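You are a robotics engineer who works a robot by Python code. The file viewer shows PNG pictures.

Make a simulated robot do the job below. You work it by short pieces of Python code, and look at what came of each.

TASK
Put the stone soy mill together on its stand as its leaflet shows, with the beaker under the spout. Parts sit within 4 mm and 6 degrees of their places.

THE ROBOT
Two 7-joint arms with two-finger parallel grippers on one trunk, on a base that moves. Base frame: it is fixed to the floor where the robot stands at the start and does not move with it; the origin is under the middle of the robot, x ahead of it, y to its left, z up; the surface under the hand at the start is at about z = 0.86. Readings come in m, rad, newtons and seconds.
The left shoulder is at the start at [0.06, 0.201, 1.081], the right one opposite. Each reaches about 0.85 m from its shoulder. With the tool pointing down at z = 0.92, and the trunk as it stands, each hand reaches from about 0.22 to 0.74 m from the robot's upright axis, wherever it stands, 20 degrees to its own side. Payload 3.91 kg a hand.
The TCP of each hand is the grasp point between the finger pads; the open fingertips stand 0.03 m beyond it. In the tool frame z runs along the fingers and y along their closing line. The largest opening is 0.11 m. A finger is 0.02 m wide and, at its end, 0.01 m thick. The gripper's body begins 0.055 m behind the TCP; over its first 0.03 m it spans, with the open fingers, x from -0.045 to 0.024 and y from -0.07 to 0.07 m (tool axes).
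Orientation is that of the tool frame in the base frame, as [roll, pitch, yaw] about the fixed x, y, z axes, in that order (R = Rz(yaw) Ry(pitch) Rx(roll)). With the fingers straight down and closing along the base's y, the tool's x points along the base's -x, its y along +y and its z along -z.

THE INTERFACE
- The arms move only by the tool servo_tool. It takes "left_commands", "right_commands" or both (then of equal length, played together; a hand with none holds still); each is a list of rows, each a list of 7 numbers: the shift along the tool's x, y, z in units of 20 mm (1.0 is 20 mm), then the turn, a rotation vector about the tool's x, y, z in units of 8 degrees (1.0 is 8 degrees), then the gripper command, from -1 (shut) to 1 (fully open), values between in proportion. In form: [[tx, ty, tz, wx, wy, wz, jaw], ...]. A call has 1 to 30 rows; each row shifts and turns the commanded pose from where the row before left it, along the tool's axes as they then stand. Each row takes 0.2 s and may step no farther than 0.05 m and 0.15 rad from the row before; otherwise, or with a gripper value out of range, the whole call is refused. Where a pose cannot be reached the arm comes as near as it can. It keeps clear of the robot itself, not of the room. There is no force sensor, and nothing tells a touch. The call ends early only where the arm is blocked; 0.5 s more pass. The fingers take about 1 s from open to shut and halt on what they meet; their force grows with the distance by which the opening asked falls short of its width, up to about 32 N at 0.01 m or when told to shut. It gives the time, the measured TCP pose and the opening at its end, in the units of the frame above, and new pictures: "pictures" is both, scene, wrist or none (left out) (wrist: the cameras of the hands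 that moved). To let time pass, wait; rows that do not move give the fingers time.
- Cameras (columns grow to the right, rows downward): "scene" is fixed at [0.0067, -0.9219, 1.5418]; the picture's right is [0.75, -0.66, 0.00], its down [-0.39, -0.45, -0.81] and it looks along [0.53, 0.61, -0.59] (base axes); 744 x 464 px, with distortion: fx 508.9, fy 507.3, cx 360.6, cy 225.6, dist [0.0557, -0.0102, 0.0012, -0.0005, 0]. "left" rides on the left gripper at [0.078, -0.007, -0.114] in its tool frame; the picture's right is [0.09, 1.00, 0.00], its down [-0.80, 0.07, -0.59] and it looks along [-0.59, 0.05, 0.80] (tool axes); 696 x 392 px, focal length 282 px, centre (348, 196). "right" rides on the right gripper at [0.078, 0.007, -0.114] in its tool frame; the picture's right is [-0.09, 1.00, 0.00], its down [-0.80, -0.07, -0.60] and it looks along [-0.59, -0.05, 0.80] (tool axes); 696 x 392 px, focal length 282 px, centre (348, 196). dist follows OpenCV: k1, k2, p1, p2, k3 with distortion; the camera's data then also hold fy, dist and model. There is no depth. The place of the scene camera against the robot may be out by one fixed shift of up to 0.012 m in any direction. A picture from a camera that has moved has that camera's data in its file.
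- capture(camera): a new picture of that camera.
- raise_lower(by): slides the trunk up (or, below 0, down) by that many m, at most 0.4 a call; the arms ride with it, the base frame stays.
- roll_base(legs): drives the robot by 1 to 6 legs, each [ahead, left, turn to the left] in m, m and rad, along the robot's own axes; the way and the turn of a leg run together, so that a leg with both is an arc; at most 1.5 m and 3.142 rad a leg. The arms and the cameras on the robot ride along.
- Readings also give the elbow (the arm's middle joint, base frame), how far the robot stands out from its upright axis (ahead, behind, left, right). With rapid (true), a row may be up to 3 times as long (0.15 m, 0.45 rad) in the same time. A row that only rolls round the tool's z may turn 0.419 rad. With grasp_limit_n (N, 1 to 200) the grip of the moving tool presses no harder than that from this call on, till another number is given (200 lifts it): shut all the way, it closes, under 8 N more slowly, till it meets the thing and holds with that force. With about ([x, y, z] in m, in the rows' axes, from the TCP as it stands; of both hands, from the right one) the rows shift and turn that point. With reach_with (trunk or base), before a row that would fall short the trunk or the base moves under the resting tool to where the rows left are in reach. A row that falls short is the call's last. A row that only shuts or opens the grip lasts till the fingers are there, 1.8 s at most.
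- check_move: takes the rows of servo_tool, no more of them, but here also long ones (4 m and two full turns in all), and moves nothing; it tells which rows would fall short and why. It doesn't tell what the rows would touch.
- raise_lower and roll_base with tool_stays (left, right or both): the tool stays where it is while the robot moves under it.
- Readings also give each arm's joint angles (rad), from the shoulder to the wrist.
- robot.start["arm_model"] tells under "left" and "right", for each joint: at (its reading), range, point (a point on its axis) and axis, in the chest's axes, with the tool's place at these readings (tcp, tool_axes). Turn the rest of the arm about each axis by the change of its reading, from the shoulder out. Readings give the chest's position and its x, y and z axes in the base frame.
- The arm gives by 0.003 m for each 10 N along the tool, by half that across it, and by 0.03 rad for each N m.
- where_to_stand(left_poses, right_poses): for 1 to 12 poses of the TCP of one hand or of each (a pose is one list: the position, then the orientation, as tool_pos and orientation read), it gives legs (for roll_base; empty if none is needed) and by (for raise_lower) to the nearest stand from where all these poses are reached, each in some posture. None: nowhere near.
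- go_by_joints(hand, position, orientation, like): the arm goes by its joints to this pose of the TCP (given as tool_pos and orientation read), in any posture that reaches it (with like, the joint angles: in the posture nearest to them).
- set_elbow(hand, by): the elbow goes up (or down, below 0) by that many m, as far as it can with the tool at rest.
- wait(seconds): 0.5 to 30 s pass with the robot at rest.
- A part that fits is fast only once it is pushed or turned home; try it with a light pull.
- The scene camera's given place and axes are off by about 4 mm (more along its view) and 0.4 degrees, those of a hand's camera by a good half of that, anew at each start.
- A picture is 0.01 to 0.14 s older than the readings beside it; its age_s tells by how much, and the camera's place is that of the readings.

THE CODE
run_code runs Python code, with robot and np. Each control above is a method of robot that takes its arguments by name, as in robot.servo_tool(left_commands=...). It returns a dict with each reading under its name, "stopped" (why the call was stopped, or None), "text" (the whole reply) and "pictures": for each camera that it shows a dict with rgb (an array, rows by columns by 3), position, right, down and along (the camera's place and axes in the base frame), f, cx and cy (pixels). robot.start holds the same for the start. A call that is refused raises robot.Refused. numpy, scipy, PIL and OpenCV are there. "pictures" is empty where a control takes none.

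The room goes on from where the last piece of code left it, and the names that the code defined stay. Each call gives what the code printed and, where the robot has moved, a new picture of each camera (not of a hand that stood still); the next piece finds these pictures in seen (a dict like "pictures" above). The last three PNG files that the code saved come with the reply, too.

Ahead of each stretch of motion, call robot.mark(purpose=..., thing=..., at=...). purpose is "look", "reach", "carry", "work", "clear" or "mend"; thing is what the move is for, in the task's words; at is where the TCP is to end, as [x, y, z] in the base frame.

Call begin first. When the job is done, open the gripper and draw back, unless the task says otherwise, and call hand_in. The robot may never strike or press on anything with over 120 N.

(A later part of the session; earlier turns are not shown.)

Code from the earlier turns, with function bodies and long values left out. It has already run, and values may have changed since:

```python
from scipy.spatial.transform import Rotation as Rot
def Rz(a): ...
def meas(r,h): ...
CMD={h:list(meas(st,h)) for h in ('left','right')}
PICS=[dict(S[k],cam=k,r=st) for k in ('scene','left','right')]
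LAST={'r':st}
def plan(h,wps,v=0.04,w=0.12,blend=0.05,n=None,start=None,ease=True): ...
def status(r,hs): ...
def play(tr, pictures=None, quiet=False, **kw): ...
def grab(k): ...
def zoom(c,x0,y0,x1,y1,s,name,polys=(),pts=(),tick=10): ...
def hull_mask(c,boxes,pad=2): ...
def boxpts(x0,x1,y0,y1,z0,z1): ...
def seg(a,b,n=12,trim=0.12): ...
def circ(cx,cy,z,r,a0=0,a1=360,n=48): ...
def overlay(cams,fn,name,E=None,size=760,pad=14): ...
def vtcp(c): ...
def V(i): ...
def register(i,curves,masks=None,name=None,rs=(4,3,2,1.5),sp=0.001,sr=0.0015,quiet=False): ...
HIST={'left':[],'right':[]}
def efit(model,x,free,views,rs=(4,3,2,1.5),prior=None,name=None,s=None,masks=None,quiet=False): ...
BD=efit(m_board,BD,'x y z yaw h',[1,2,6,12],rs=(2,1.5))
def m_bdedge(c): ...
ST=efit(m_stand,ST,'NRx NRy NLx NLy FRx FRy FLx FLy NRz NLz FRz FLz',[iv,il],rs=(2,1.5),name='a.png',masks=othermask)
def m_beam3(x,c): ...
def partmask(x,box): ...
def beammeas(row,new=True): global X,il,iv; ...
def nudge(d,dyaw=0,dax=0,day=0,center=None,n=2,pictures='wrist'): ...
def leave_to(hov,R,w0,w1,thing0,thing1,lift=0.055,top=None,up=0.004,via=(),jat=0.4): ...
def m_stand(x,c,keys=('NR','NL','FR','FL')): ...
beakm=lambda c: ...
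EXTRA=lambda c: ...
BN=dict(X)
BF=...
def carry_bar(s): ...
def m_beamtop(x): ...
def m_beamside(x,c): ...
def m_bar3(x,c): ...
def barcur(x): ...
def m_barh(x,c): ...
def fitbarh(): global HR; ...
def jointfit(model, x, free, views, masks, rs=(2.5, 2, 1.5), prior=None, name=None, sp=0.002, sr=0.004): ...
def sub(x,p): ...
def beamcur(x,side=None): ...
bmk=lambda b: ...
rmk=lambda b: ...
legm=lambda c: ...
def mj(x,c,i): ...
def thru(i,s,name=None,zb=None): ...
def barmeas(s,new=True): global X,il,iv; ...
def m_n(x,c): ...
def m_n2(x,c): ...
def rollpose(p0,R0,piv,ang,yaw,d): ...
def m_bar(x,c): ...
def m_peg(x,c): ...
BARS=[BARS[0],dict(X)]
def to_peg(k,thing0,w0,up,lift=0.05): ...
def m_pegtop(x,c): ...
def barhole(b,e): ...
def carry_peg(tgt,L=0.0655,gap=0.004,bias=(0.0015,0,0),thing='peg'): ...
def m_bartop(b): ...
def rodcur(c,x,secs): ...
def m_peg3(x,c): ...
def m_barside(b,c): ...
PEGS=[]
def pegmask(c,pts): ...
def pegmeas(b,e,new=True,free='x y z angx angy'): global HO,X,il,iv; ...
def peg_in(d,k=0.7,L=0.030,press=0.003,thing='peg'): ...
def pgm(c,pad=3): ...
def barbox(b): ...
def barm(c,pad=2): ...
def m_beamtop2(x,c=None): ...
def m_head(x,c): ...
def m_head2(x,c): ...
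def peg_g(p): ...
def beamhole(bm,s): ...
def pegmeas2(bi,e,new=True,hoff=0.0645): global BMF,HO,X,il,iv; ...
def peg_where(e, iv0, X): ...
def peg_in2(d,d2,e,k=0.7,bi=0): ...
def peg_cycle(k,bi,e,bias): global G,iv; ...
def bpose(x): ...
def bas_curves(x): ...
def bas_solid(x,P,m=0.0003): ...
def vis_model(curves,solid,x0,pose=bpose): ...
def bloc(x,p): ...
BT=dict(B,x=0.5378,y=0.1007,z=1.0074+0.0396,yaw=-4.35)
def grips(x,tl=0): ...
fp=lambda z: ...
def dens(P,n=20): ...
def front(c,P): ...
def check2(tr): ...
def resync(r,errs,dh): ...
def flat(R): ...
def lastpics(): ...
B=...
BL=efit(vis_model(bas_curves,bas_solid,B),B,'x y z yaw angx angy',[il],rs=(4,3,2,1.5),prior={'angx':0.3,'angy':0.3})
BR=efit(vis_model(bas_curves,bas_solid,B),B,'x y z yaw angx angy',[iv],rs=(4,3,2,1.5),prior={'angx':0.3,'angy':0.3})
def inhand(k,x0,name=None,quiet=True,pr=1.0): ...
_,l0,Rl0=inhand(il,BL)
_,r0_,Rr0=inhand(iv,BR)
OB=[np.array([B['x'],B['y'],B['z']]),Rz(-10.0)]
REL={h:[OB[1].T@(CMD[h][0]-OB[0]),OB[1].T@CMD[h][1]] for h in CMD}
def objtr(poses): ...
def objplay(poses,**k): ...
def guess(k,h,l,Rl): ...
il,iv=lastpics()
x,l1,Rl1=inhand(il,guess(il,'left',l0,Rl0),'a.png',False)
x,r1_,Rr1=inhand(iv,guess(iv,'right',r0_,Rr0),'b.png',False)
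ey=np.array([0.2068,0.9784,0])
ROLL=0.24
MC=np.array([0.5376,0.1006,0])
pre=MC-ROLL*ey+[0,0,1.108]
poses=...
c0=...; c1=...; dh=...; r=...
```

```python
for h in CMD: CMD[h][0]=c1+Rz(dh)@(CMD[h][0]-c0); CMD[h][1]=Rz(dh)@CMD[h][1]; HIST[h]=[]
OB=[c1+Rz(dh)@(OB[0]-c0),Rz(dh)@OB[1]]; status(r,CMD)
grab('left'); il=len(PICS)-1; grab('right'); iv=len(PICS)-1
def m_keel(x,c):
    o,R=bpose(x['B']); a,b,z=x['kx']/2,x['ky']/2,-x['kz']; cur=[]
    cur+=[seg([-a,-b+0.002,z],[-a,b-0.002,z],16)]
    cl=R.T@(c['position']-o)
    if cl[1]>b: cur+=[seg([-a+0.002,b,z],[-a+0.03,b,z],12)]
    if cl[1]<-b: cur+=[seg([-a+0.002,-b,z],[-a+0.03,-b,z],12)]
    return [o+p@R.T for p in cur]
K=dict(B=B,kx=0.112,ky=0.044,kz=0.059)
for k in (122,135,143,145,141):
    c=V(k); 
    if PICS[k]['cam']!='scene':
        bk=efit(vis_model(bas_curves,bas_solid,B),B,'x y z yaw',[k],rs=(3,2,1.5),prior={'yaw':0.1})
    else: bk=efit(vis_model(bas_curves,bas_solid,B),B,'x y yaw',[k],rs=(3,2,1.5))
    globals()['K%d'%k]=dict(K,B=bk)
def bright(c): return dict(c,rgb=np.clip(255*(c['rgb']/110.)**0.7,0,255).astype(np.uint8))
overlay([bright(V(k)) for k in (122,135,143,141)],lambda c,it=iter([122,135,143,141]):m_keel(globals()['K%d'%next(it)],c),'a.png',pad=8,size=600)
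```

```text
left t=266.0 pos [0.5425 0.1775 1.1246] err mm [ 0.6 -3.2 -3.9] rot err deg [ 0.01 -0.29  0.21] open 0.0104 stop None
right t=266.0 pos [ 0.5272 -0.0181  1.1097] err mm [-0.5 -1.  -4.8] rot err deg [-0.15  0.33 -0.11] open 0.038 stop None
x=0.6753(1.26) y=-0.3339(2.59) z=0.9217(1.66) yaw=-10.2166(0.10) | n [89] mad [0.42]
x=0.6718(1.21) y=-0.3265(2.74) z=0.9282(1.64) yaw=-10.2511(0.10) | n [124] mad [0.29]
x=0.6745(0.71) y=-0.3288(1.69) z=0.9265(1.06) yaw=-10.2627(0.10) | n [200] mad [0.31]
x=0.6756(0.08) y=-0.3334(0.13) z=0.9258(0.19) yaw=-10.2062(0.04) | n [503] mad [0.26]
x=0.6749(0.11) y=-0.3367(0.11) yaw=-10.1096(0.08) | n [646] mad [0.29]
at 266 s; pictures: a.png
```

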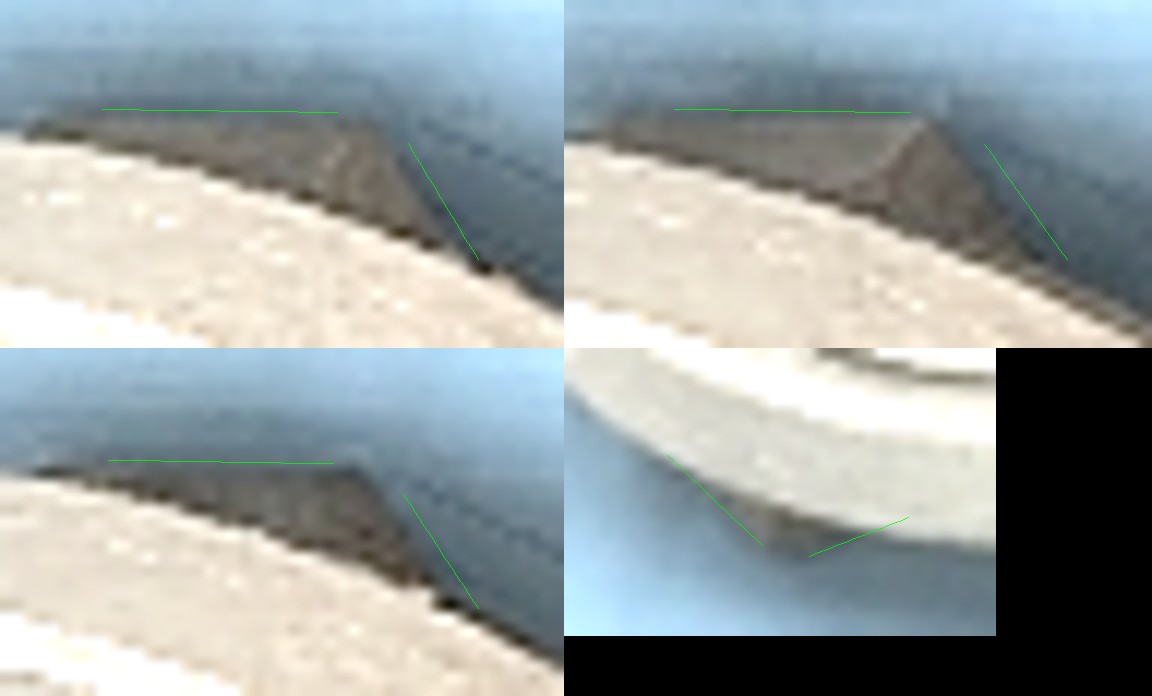

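```python
print(BD,ST)
def basmask(c,x,pad=3):
    o,R=bpose(x); d1=np.r_[circ(0,0,0,0.089,n=40),circ(0,0,-0.024,0.089,n=40)]; d2=boxpts(-0.02,0.02,-0.136,0,-0.024,0); d3=boxpts(-0.058,0.058,-0.023,0.023,-0.06,-0.02); d4=np.r_[circ(0,0,-0.042,0.062,n=30),circ(0,0,-0.02,0.062,n=30)]
    return hull_mask(c,[o+d@R.T for d in (d1,d2,d3,d4)],pad)
def m_beamends(c): return m_beamtop2(BN)+m_beamtop2(BF)
PICS[iv]['jit']=np.zeros(6)
g=lambda:guess(iv,'right',r1_,Rr1)
register(iv,m_beamends,lambda c:basmask(c,g())|barm(c)|pegmask(c,PEGS),sp=0.002,sr=0.002,rs=(5,3,2,1.5),name='a.png')
XR,rr,Rrr=inhand(iv,g(),'b.png',False,pr=0.5); print(rr*1e3)
XL,ll,Rll=inhand(il,guess(il,'left',l1,Rl1),None,False); print(ll*1e3)
overlay([V(il)],lambda c:m_beamends(c)+m_bdedge(c),'c.png')
```

```text
{'x': np.float64(0.5380633837655409), 'y': np.float64(0.10062035187354725), 'z': np.float64(0.8860351205523141), 'yaw': np.float64(-4.313627669380265), 's': np.float64(0.15002720388626717), 'h': np.float64(0.01850753886538882), 'by': np.float64(-0.15002916533313723), 'br': np.float64(0.02939643832263646), 'w': np.float64(0.21003297554710904), 'y0': np.float64(-0.20497353242114694), 'y1': np.float64(0.10483358402764989)} {'H': 0.0895, 'T': 0.0162, 'FLx': np.float64(0.00021265638044934486), 'FLy': np.float64(-0.00015905662360119534), 'FLz': np.float64(0.0001407927913257626), 'FRx': np.float64(-9.009872478024489e-06), 'FRy': np.float64(-5.743135977529851e-05), 'FRz': np.float64(-4.849301437798396e-05), 'NLx': np.float64(-7.950898205289765e-05), 'NLy': np.float64(0.0005969236198370376), 'NLz': np.float64(-1.617193099253533e-05), 'NRx': -0.0004, 'NRy': -0.0003, 'NRz': np.float64(4.9772565770763095e-05)}
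reg 158 right [-1.1 -0.8 -0.8] [ 0.03  0.06 -0.01] sd [0.29 0.24 0.18] n 97 mad 0.22
x=0.5343(0.32) y=0.0934(0.15) z=1.1063(0.86) yaw=-4.5003(0.16) angx=0.4954(0.41) angy=1.2799(0.27) | n [82] mad [0.18]
[   0.0541 -113.1915    4.0391]
x=0.5358(0.03) y=0.0941(0.04) z=1.1062(0.07) yaw=-4.4753(0.09) angx=-0.2462(0.06) angy=0.2319(0.06) | n [267] mad [0.15]
[-0.9765 83.263  19.4258]
at 266 s; pictures: a.png, b.png, c.png
```

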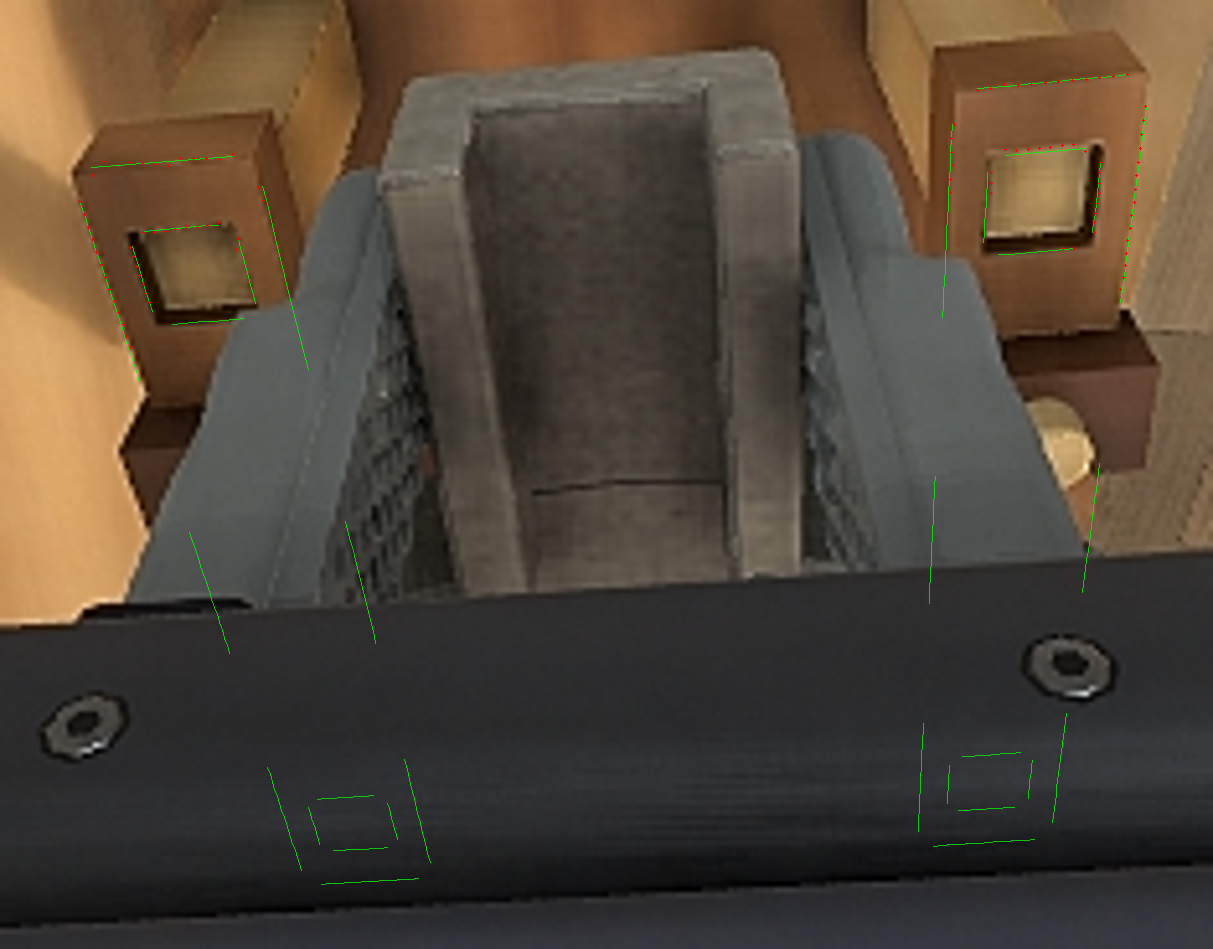

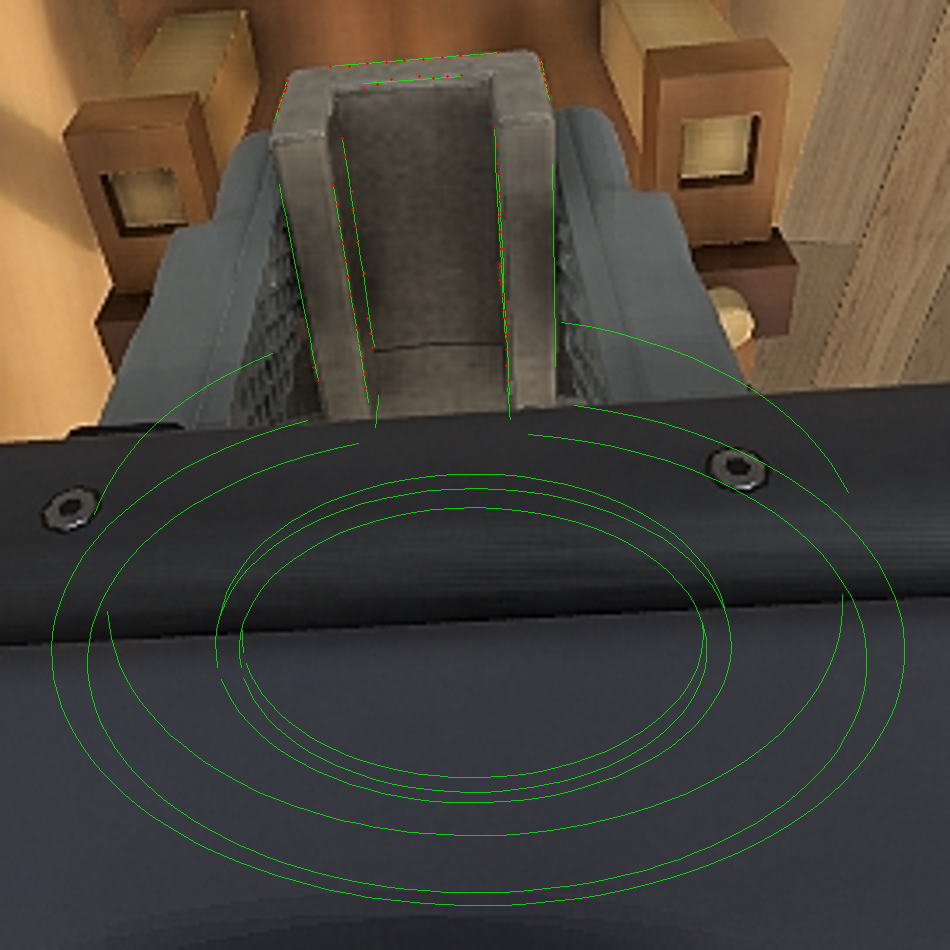

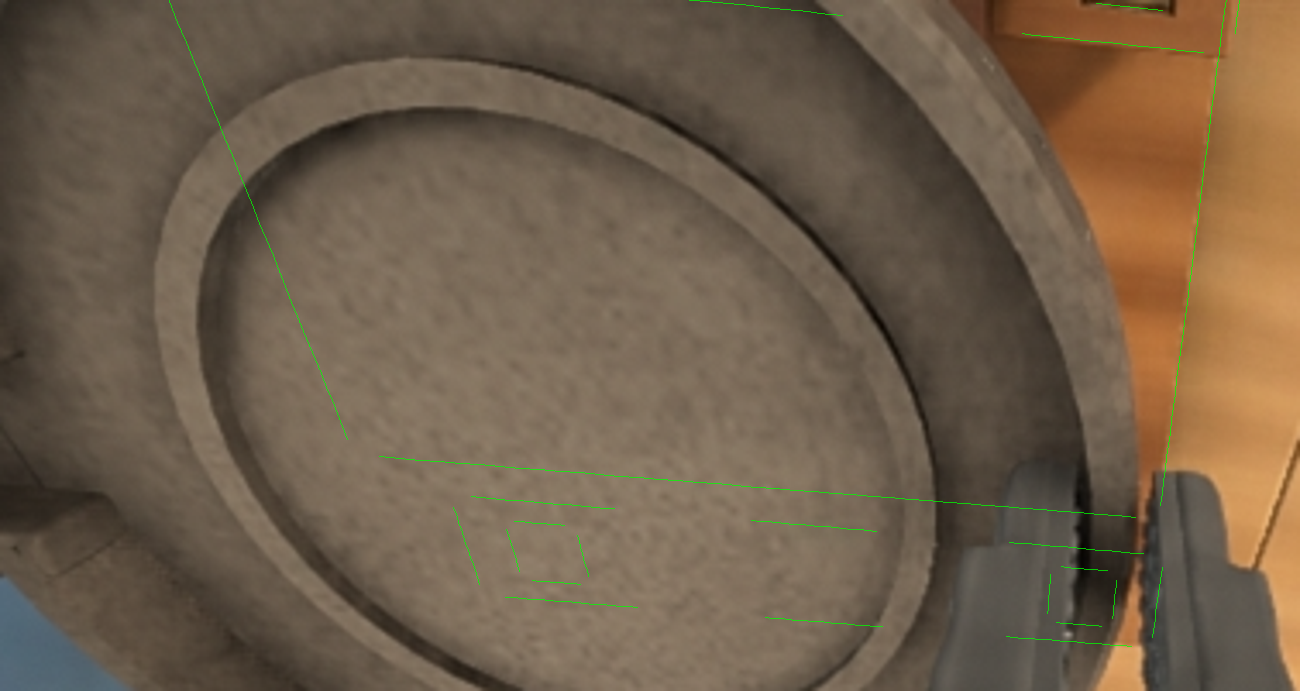

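```python
TG=np.array([0.5375,0.1006])
def basmeas(pics=True):
    global il,iv,XL,XR
    il,iv=lastpics()
    PICS[iv]['jit']=np.array([-0.001,-0.0005,-0.0005,0,0,0]); PICS[il]['jit']=np.zeros(6)
    gR=lambda:guess(iv,'right',r1_,Rr1); gL=lambda:guess(il,'left',l1,Rl1)
    register(iv,m_beamends,lambda c:basmask(c,gR(),2)|barm(c)|pegmask(c,PEGS),sp=0.002,sr=0.002,rs=(5,3,2,1.5),name='a.png')
    register(il,lambda c:m_beamtop2(BN)+m_bdedge(c)+m_bartop(BARS[1]),lambda c:basmask(c,gL(),2)|pegmask(c,PEGS),sp=0.002,sr=0.002,rs=(5,3,2,1.5),name='b.png')
    XR,rr,_=inhand(iv,gR(),None,False,pr=0.3); XL,ll,_=inhand(il,gL(),None,False)
    sp=bloc(XR,[0,-0.12,-0.011]); ce=bloc(XL,[0,0,-0.011]); dv=ce-sp
    print('spout pt',sp.round(4),'centre(L)',ce.round(4),'dist',np.linalg.norm(dv).round(4),'yaw',np.degrees(np.arctan2(-dv[0],dv[1])).round(2),'roll',np.degrees(np.arcsin(dv[2]/0.12)).round(2))
    for nm,x in (('R',XR),('L',XL)):
        k=bloc(x,[0,0,-0.0595]); print(nm,'keel to target (stand axes)',(Rz(-4.35).T@np.r_[TG-k[:2],1.0074-k[2]]*1e3).round(2))
tg=OB[0]+[0.0025,0.0068,-0.0335]
poses=plan('left',[(tg+[0,0,0.012],Rz(0.1)@OB[1]),(tg+[0,0,0.004],Rz(0.1)@OB[1])],start=OB,v=0.009,blend=0.008)+[(tg+[0,0,0.0015],Rz(0.1)@OB[1]),(tg,Rz(0.1)@OB[1])]
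r=objplay(poses,pictures='wrist'); basmeas()
```

```text
left t=267.9 pos [0.5444 0.1862 1.0928] err mm [ 0.2 -1.3 -2.2] rot err deg [-0.16 -0.16  0.34] open 0.0104 stop None
right t=267.9 pos [ 0.5286 -0.0093  1.0764] err mm [-1.8  1.  -4.6] rot err deg [-0.21  0.28 -0.15] open 0.038 stop None
reg 159 right [-0.4 -1.  -0.2] [ 0.07  0.1  -0.1 ] sd [0.25 0.19 0.16] n 99 mad 0.32
reg 160 left [-0.2  0.1  0. ] [-0.06  0.01 -0.07] sd [0.25 0.46 1.99] n 38 mad 0.34
x=0.5375(0.33) y=0.1019(0.15) z=1.0729(0.67) yaw=-4.5613(0.16) angx=0.2987(0.29) angy=0.9609(0.21) | n [84] mad [0.22]
x=0.5381(0.03) y=0.1033(0.04) z=1.0743(0.07) yaw=-4.2523(0.06) angx=-0.4377(0.06) angy=0.3285(0.06) | n [274] mad [0.13]
spout pt [ 0.5278 -0.0176  1.0612] centre(L) [0.538  0.1033 1.0633] dist 0.1213 yaw -4.83 roll 0.99
R keel to target (stand axes) [ 1.06 -1.64 -5.98]
L keel to target (stand axes) [-0.05 -2.33 -7.43]
at 268 s; pictures: scene, right, left, a.png, b.png
```

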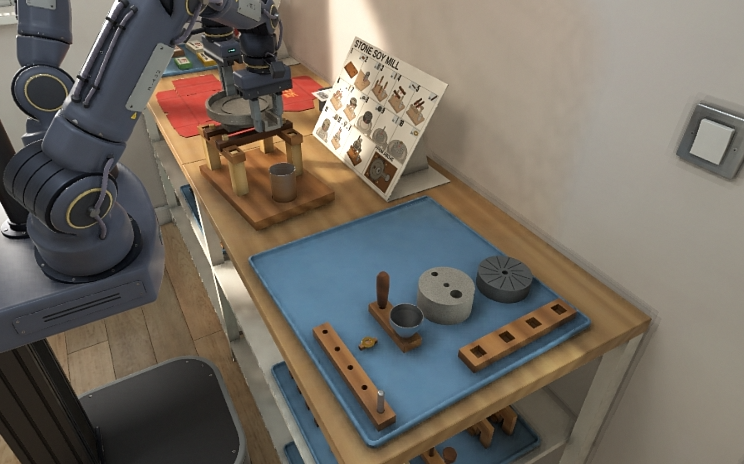

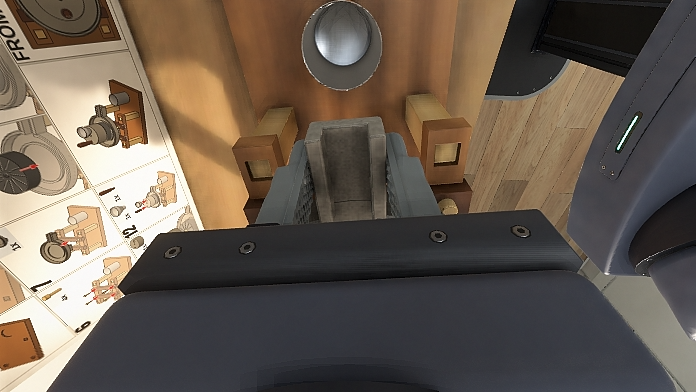

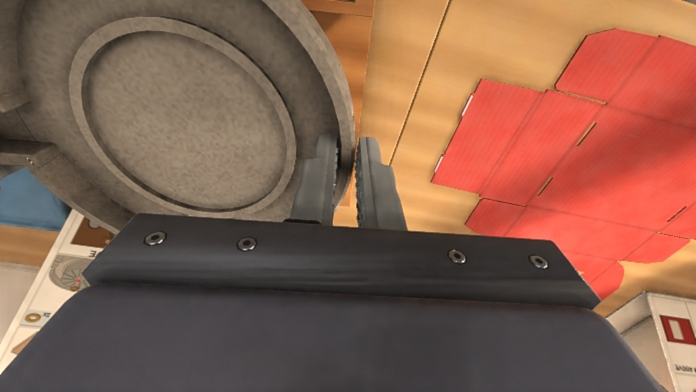

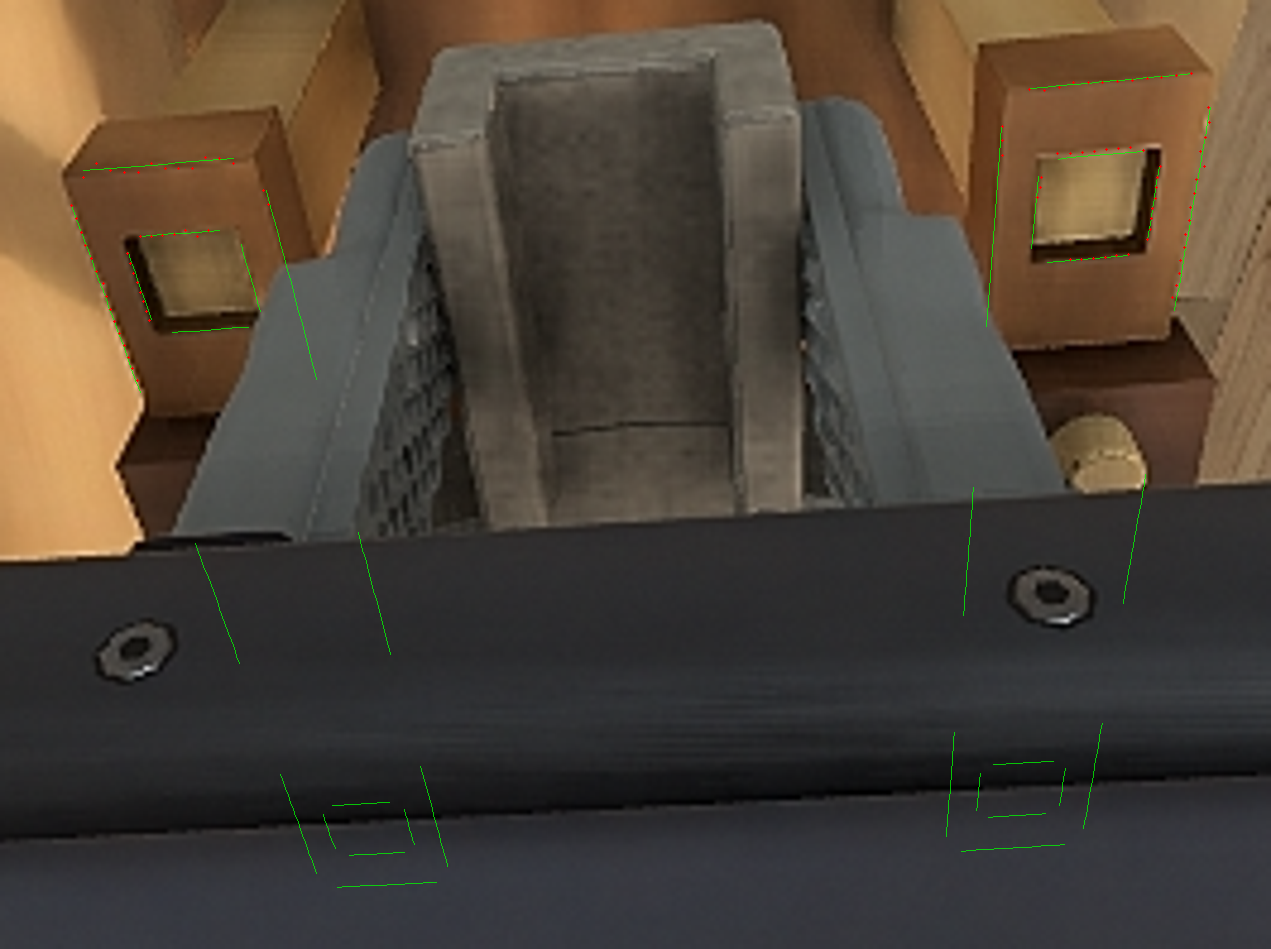

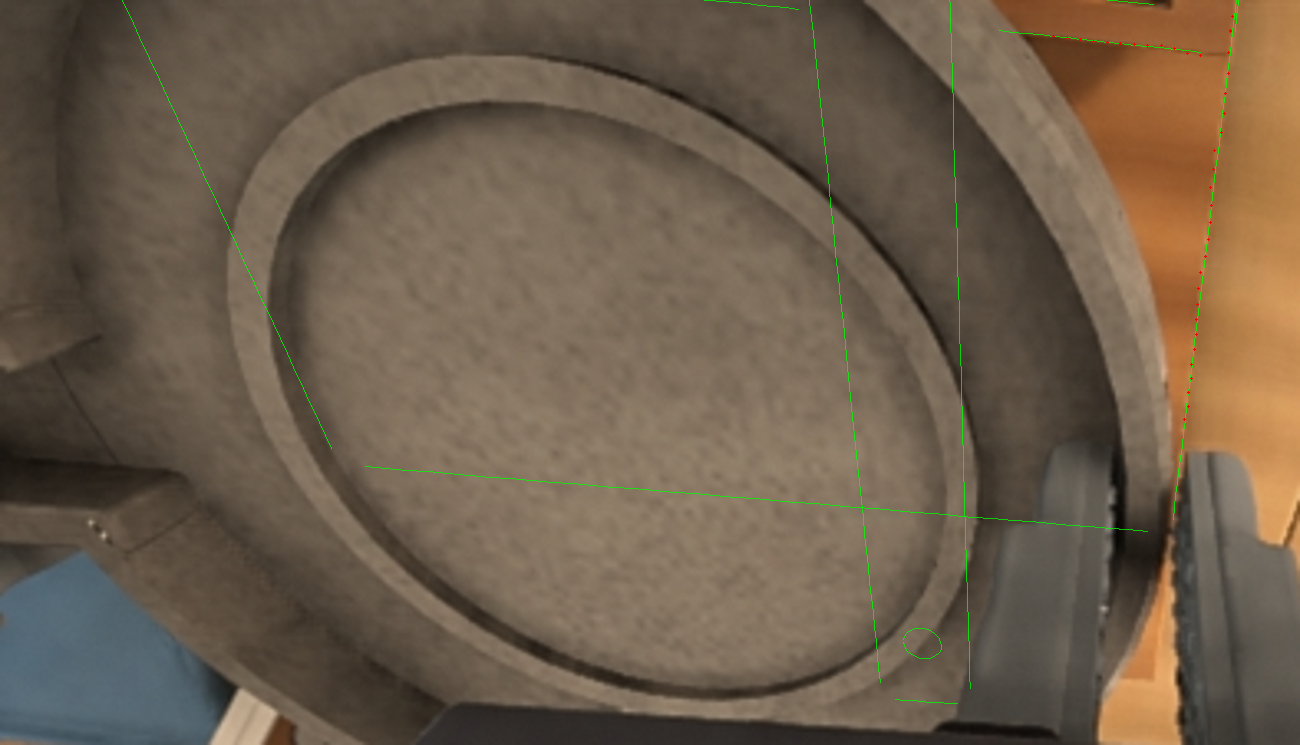

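```python
tg=OB[0]+[0.0002,-0.0017,-0.0045]; Rn=Rz(0.1)@OB[1]
r=objplay([(tg+[0,0,0.003],Rn),(tg+[0,0,0.001],Rn),(tg,Rn)],pictures='wrist'); basmeas()
```

```text
left t=268.8 pos [0.5439 0.1844 1.0881] err mm [-0.4 -1.4 -2.4] rot err deg [-0.23 -0.27  0.29] open 0.0104 stop None
right t=268.8 pos [ 0.5295 -0.0117  1.072 ] err mm [-1.3  0.3 -4.5] rot err deg [-0.26  0.4  -0.31] open 0.038 stop None
reg 161 right [-1.2 -0.3 -0.6] [ 0.06  0.07 -0.02] sd [0.25 0.17 0.16] n 94 mad 0.26
reg 162 left [-0.2 -0.2  0. ] [-0.04  0.    0.03] sd [0.24 0.41 1.99] n 39 mad 0.22
x=0.5378(0.36) y=0.1000(0.14) z=1.0678(0.67) yaw=-4.4449(0.17) angx=0.1503(0.29) angy=0.9898(0.21) | n [83] mad [0.22]
x=0.5385(0.03) y=0.1011(0.04) z=1.0685(0.07) yaw=-4.3568(0.06) angx=-0.4174(0.06) angy=0.2670(0.06) | n [274] mad [0.14]
spout pt [ 0.5283 -0.0196  1.0565] centre(L) [0.5384 0.1011 1.0575] dist 0.1211 yaw -4.79 roll 0.48
R keel to target (stand axes) [ 0.7   0.46 -0.9 ]
L keel to target (stand axes) [-0.65 -0.18 -1.58]
at 269 s; pictures: scene, right, left, a.png, b.png
```

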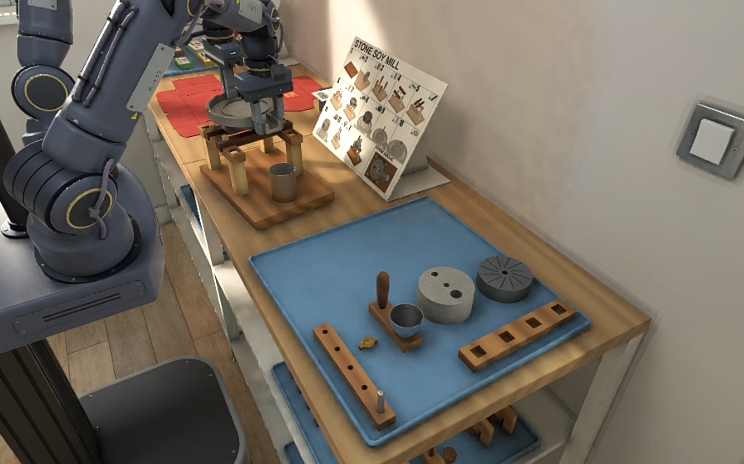

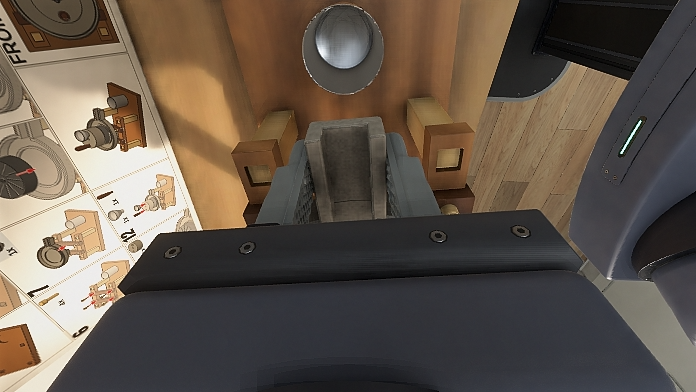

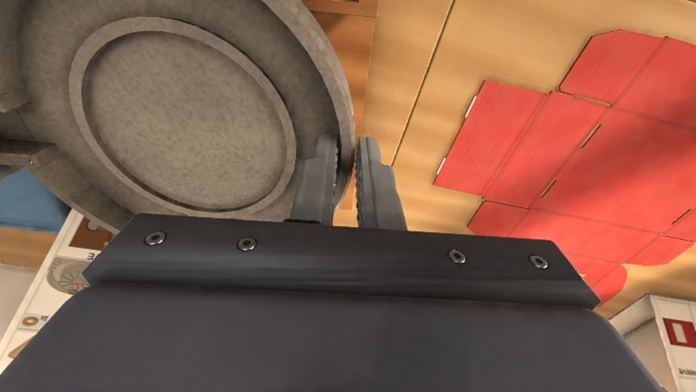

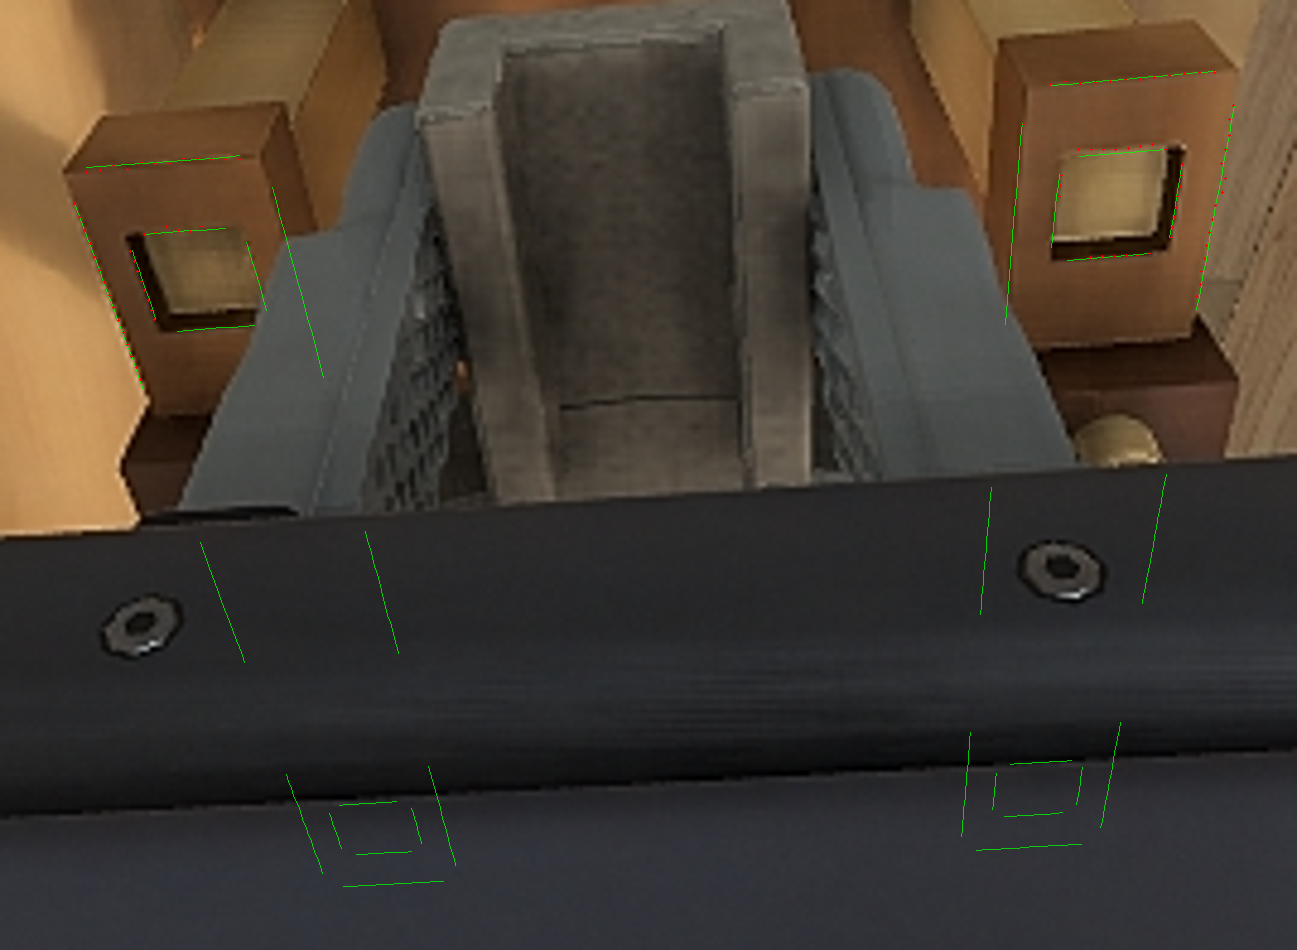

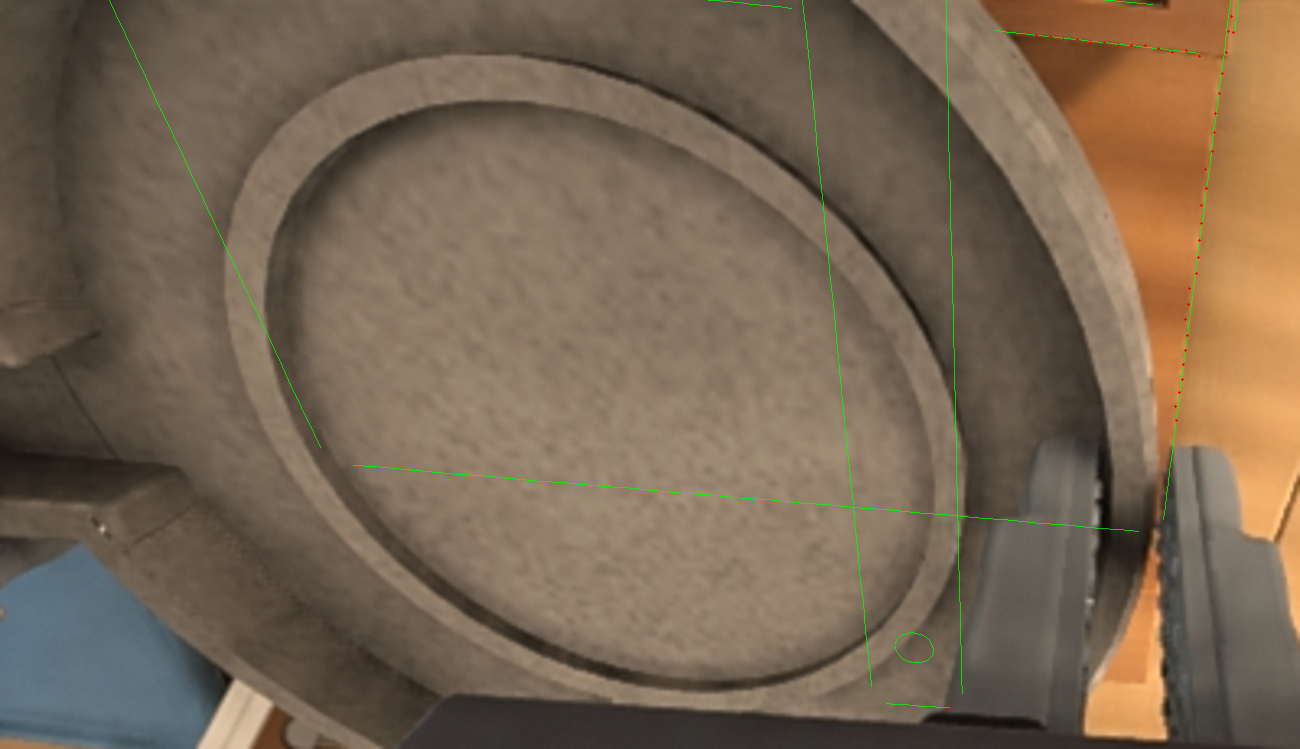

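```python
zl0,zr0=r['left_tool_pos'][2],r['right_tool_pos'][2]; o0=OB[0].copy(); Rn=OB[1]
def went(r): return np.array([zl0-r['left_tool_pos'][2],zr0-r['right_tool_pos'][2]])*1e3
r=objplay([(o0-[0,0,z],Rn) for z in (0.0015,0.003,0.0045,0.006)],pictures='wrist'); print(went(r))
if went(r).min()>4.2:
    r=objplay([(o0-[0,0,z],Rn) for z in (0.009,0.012,0.0145,0.017)],pictures='wrist'); print(went(r))
basmeas()
```

```text
left t=270.0 pos [0.5449 0.1856 1.0809] err mm [ 0.6 -0.2 -3.6] rot err deg [-0.11 -0.28  0.18] open 0.0104 stop None
right t=270.0 pos [ 0.5311 -0.0113  1.0646] err mm [ 0.3  0.7 -5.9] rot err deg [-0.33  0.23 -0.31] open 0.038 stop None
[7.2 7.4]
left t=271.1 pos [0.5454 0.1848 1.0707] err mm [ 1.1 -1.  -2.8] rot err deg [-0.11 -0.28  0.18] open 0.0104 stop None
right t=271.1 pos [ 0.529  -0.0125  1.0551] err mm [-1.8 -0.5 -4.4] rot err deg [-0.15  0.28 -0.48] open 0.038 stop None
[17.4 16.9]
reg 165 right [-0.8  0.2 -0.7] [ 0.07  0.02 -0.02] sd [0.2  0.15 0.13] n 97 mad 0.21
reg 166 left [-0.6  0.3 -0. ] [-0.    0.    0.02] sd [0.22 0.36 1.98] n 36 mad 0.22
x=0.5381(0.30) y=0.1007(0.14) z=1.0505(0.66) yaw=-4.7711(0.15) angx=0.2501(0.29) angy=0.8696(0.21) | n [85] mad [0.21]
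x=0.5386(0.03) y=0.1013(0.04) z=1.0520(0.07) yaw=-4.2393(0.07) angx=-0.2653(0.06) angy=0.2897(0.06) | n [272] mad [0.12]
spout pt [ 0.5279 -0.0188  1.039 ] centre(L) [0.5386 0.1013 1.041 ] dist 0.1206 yaw -5.06 roll 0.97
R keel to target (stand axes) [ 0.32 -0.39 16.36]
L keel to target (stand axes) [-0.78 -0.54 14.85]
at 271 s; pictures: scene, right, left, a.png, b.png
```

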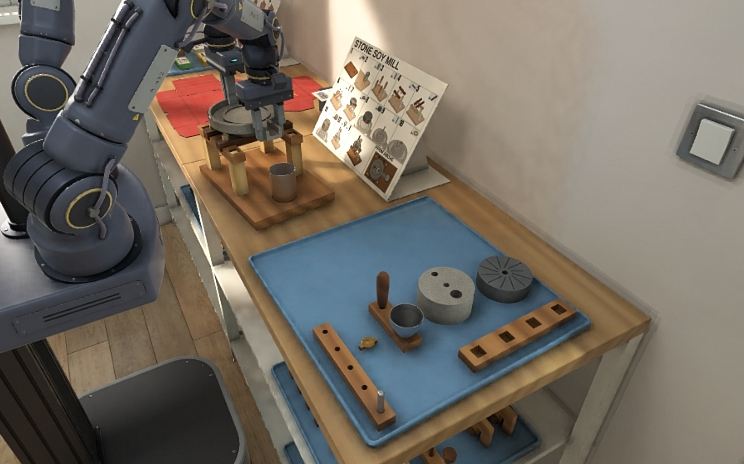

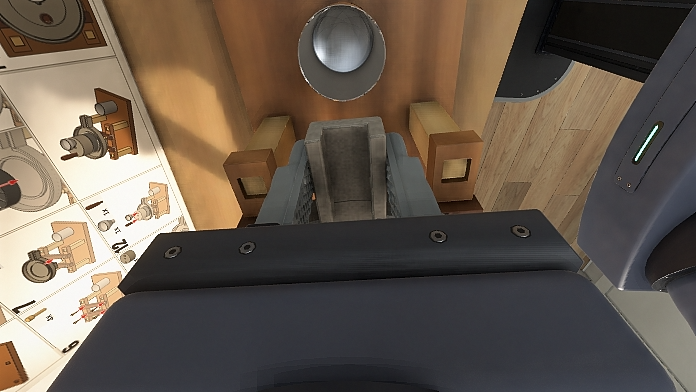

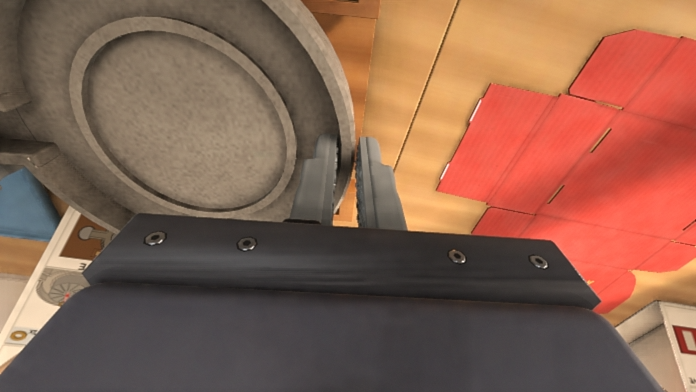

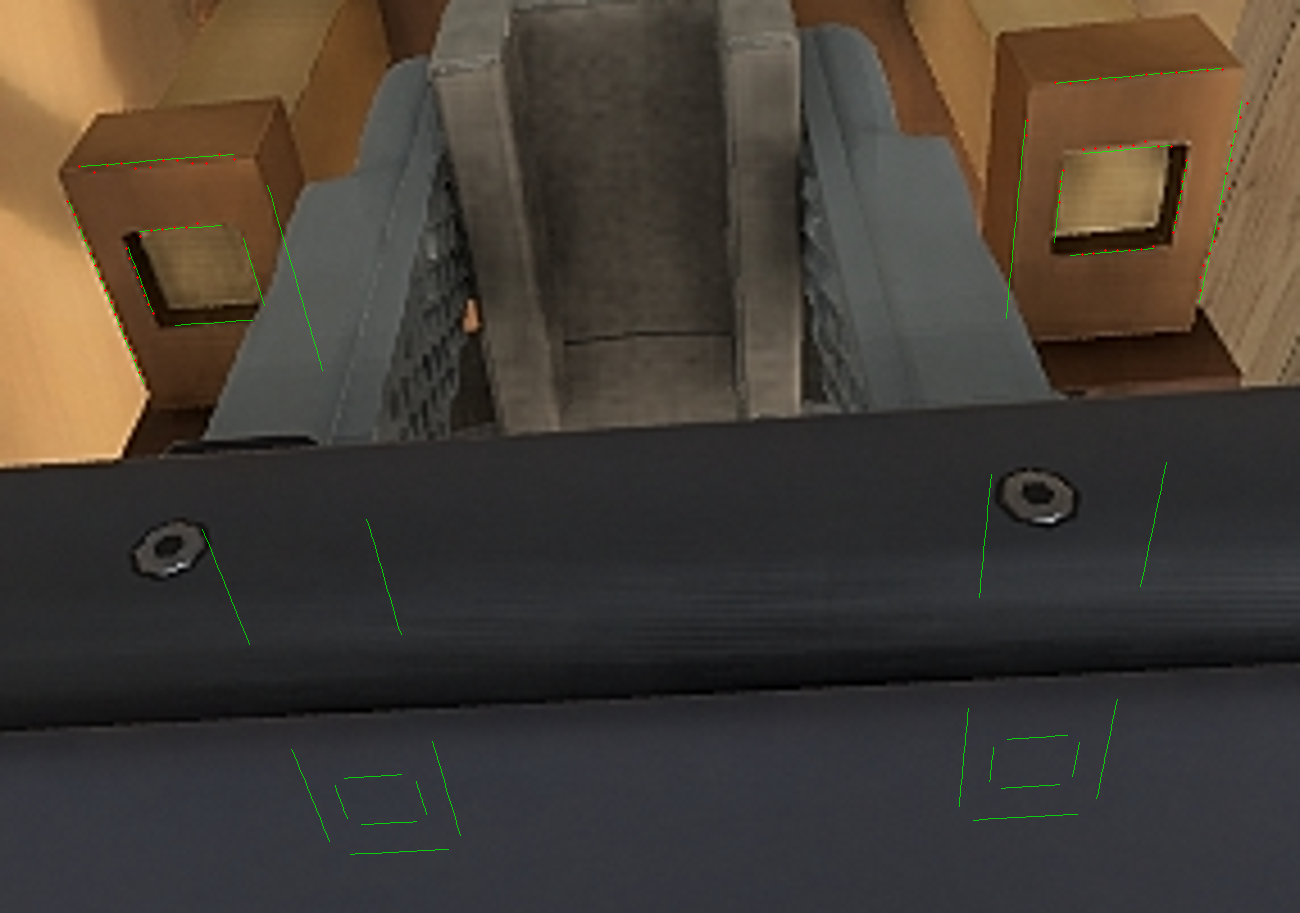

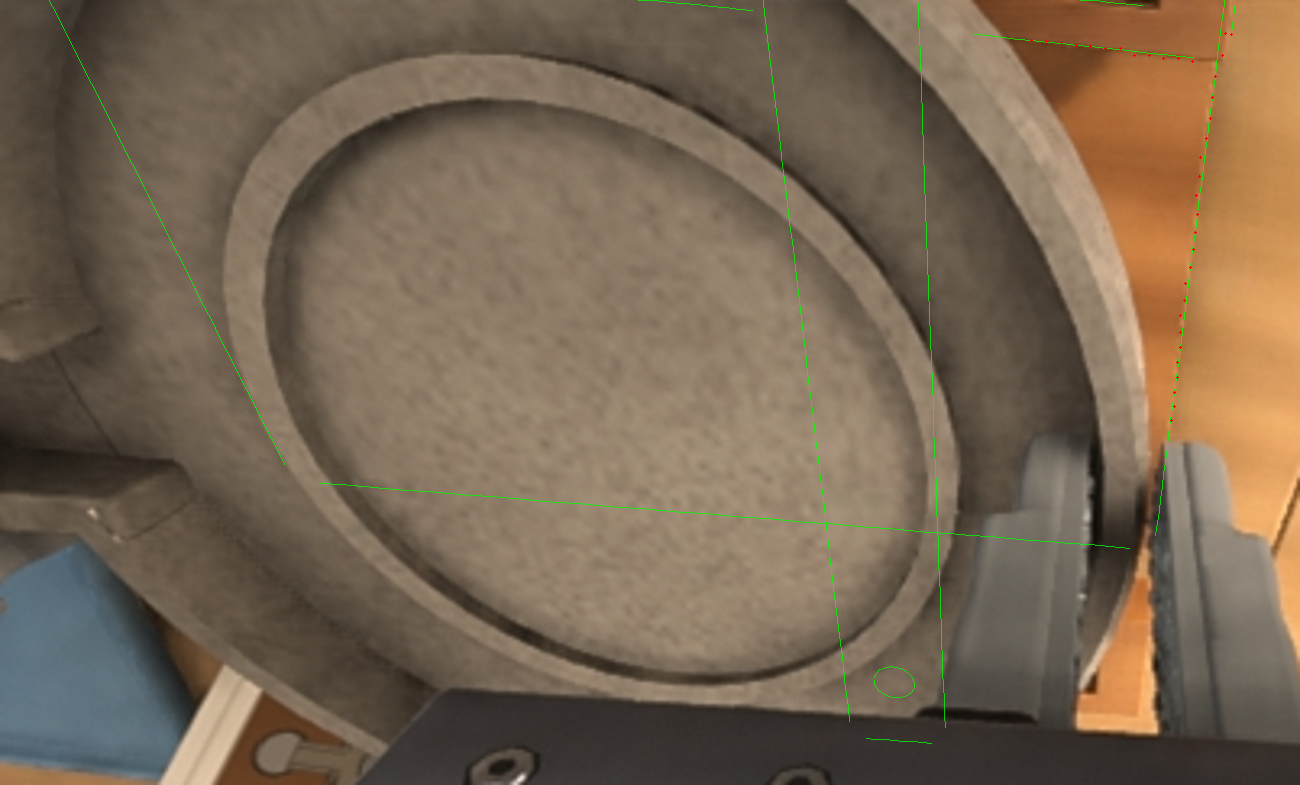

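```python
robot.mark(purpose='work',thing='basin',at=(CMD['right'][0]-[0,0,0.005]).tolist())
r=objplay([(o0-[0,0,z],Rn) for z in (0.019,0.021,0.023)],pictures='wrist'); print(went(r))
if went(r).mean()>21.3:
    r=objplay([(o0-[0,0,z],Rn) for z in (0.025,0.027)],pictures='wrist'); print(went(r))
basmeas()
```

```text
left t=271.9 pos [0.5446 0.1843 1.0685] err mm [ 0.3 -1.5  1. ] rot err deg [ 0.   -0.4   0.01] open 0.0104 stop None
right t=271.9 pos [ 0.5284 -0.012   1.0526] err mm [-2.4 -0.  -0.9] rot err deg [ 0.11 -0.1  -0.48] open 0.038 stop None
[19.6 19.4]
reg 167 right [-0.5 -0.3 -1.2] [ 0.09  0.03 -0.03] sd [0.2  0.14 0.13] n 95 mad 0.26
reg 168 left [-0.4 -0.1  0.1] [-0.07  0.01 -0.04] sd [0.23 0.42 1.99] n 34 mad 0.31
x=0.5376(0.30) y=0.1003(0.14) z=1.0484(0.65) yaw=-4.7166(0.15) angx=0.4990(0.28) angy=0.6546(0.21) | n [82] mad [0.19]
x=0.5382(0.03) y=0.1011(0.04) z=1.0492(0.07) yaw=-4.4899(0.07) angx=-0.0210(0.06) angy=0.0489(0.06) | n [274] mad [0.13]
spout pt [ 0.5276 -0.0192  1.0364] centre(L) [0.5382 0.1011 1.0382] dist 0.1208 yaw -5.02 roll 0.86
R keel to target (stand axes) [ 0.53 -0.18 18.47]
L keel to target (stand axes) [-0.61 -0.53 17.71]
at 272 s; pictures: scene, a.png, b.png
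```

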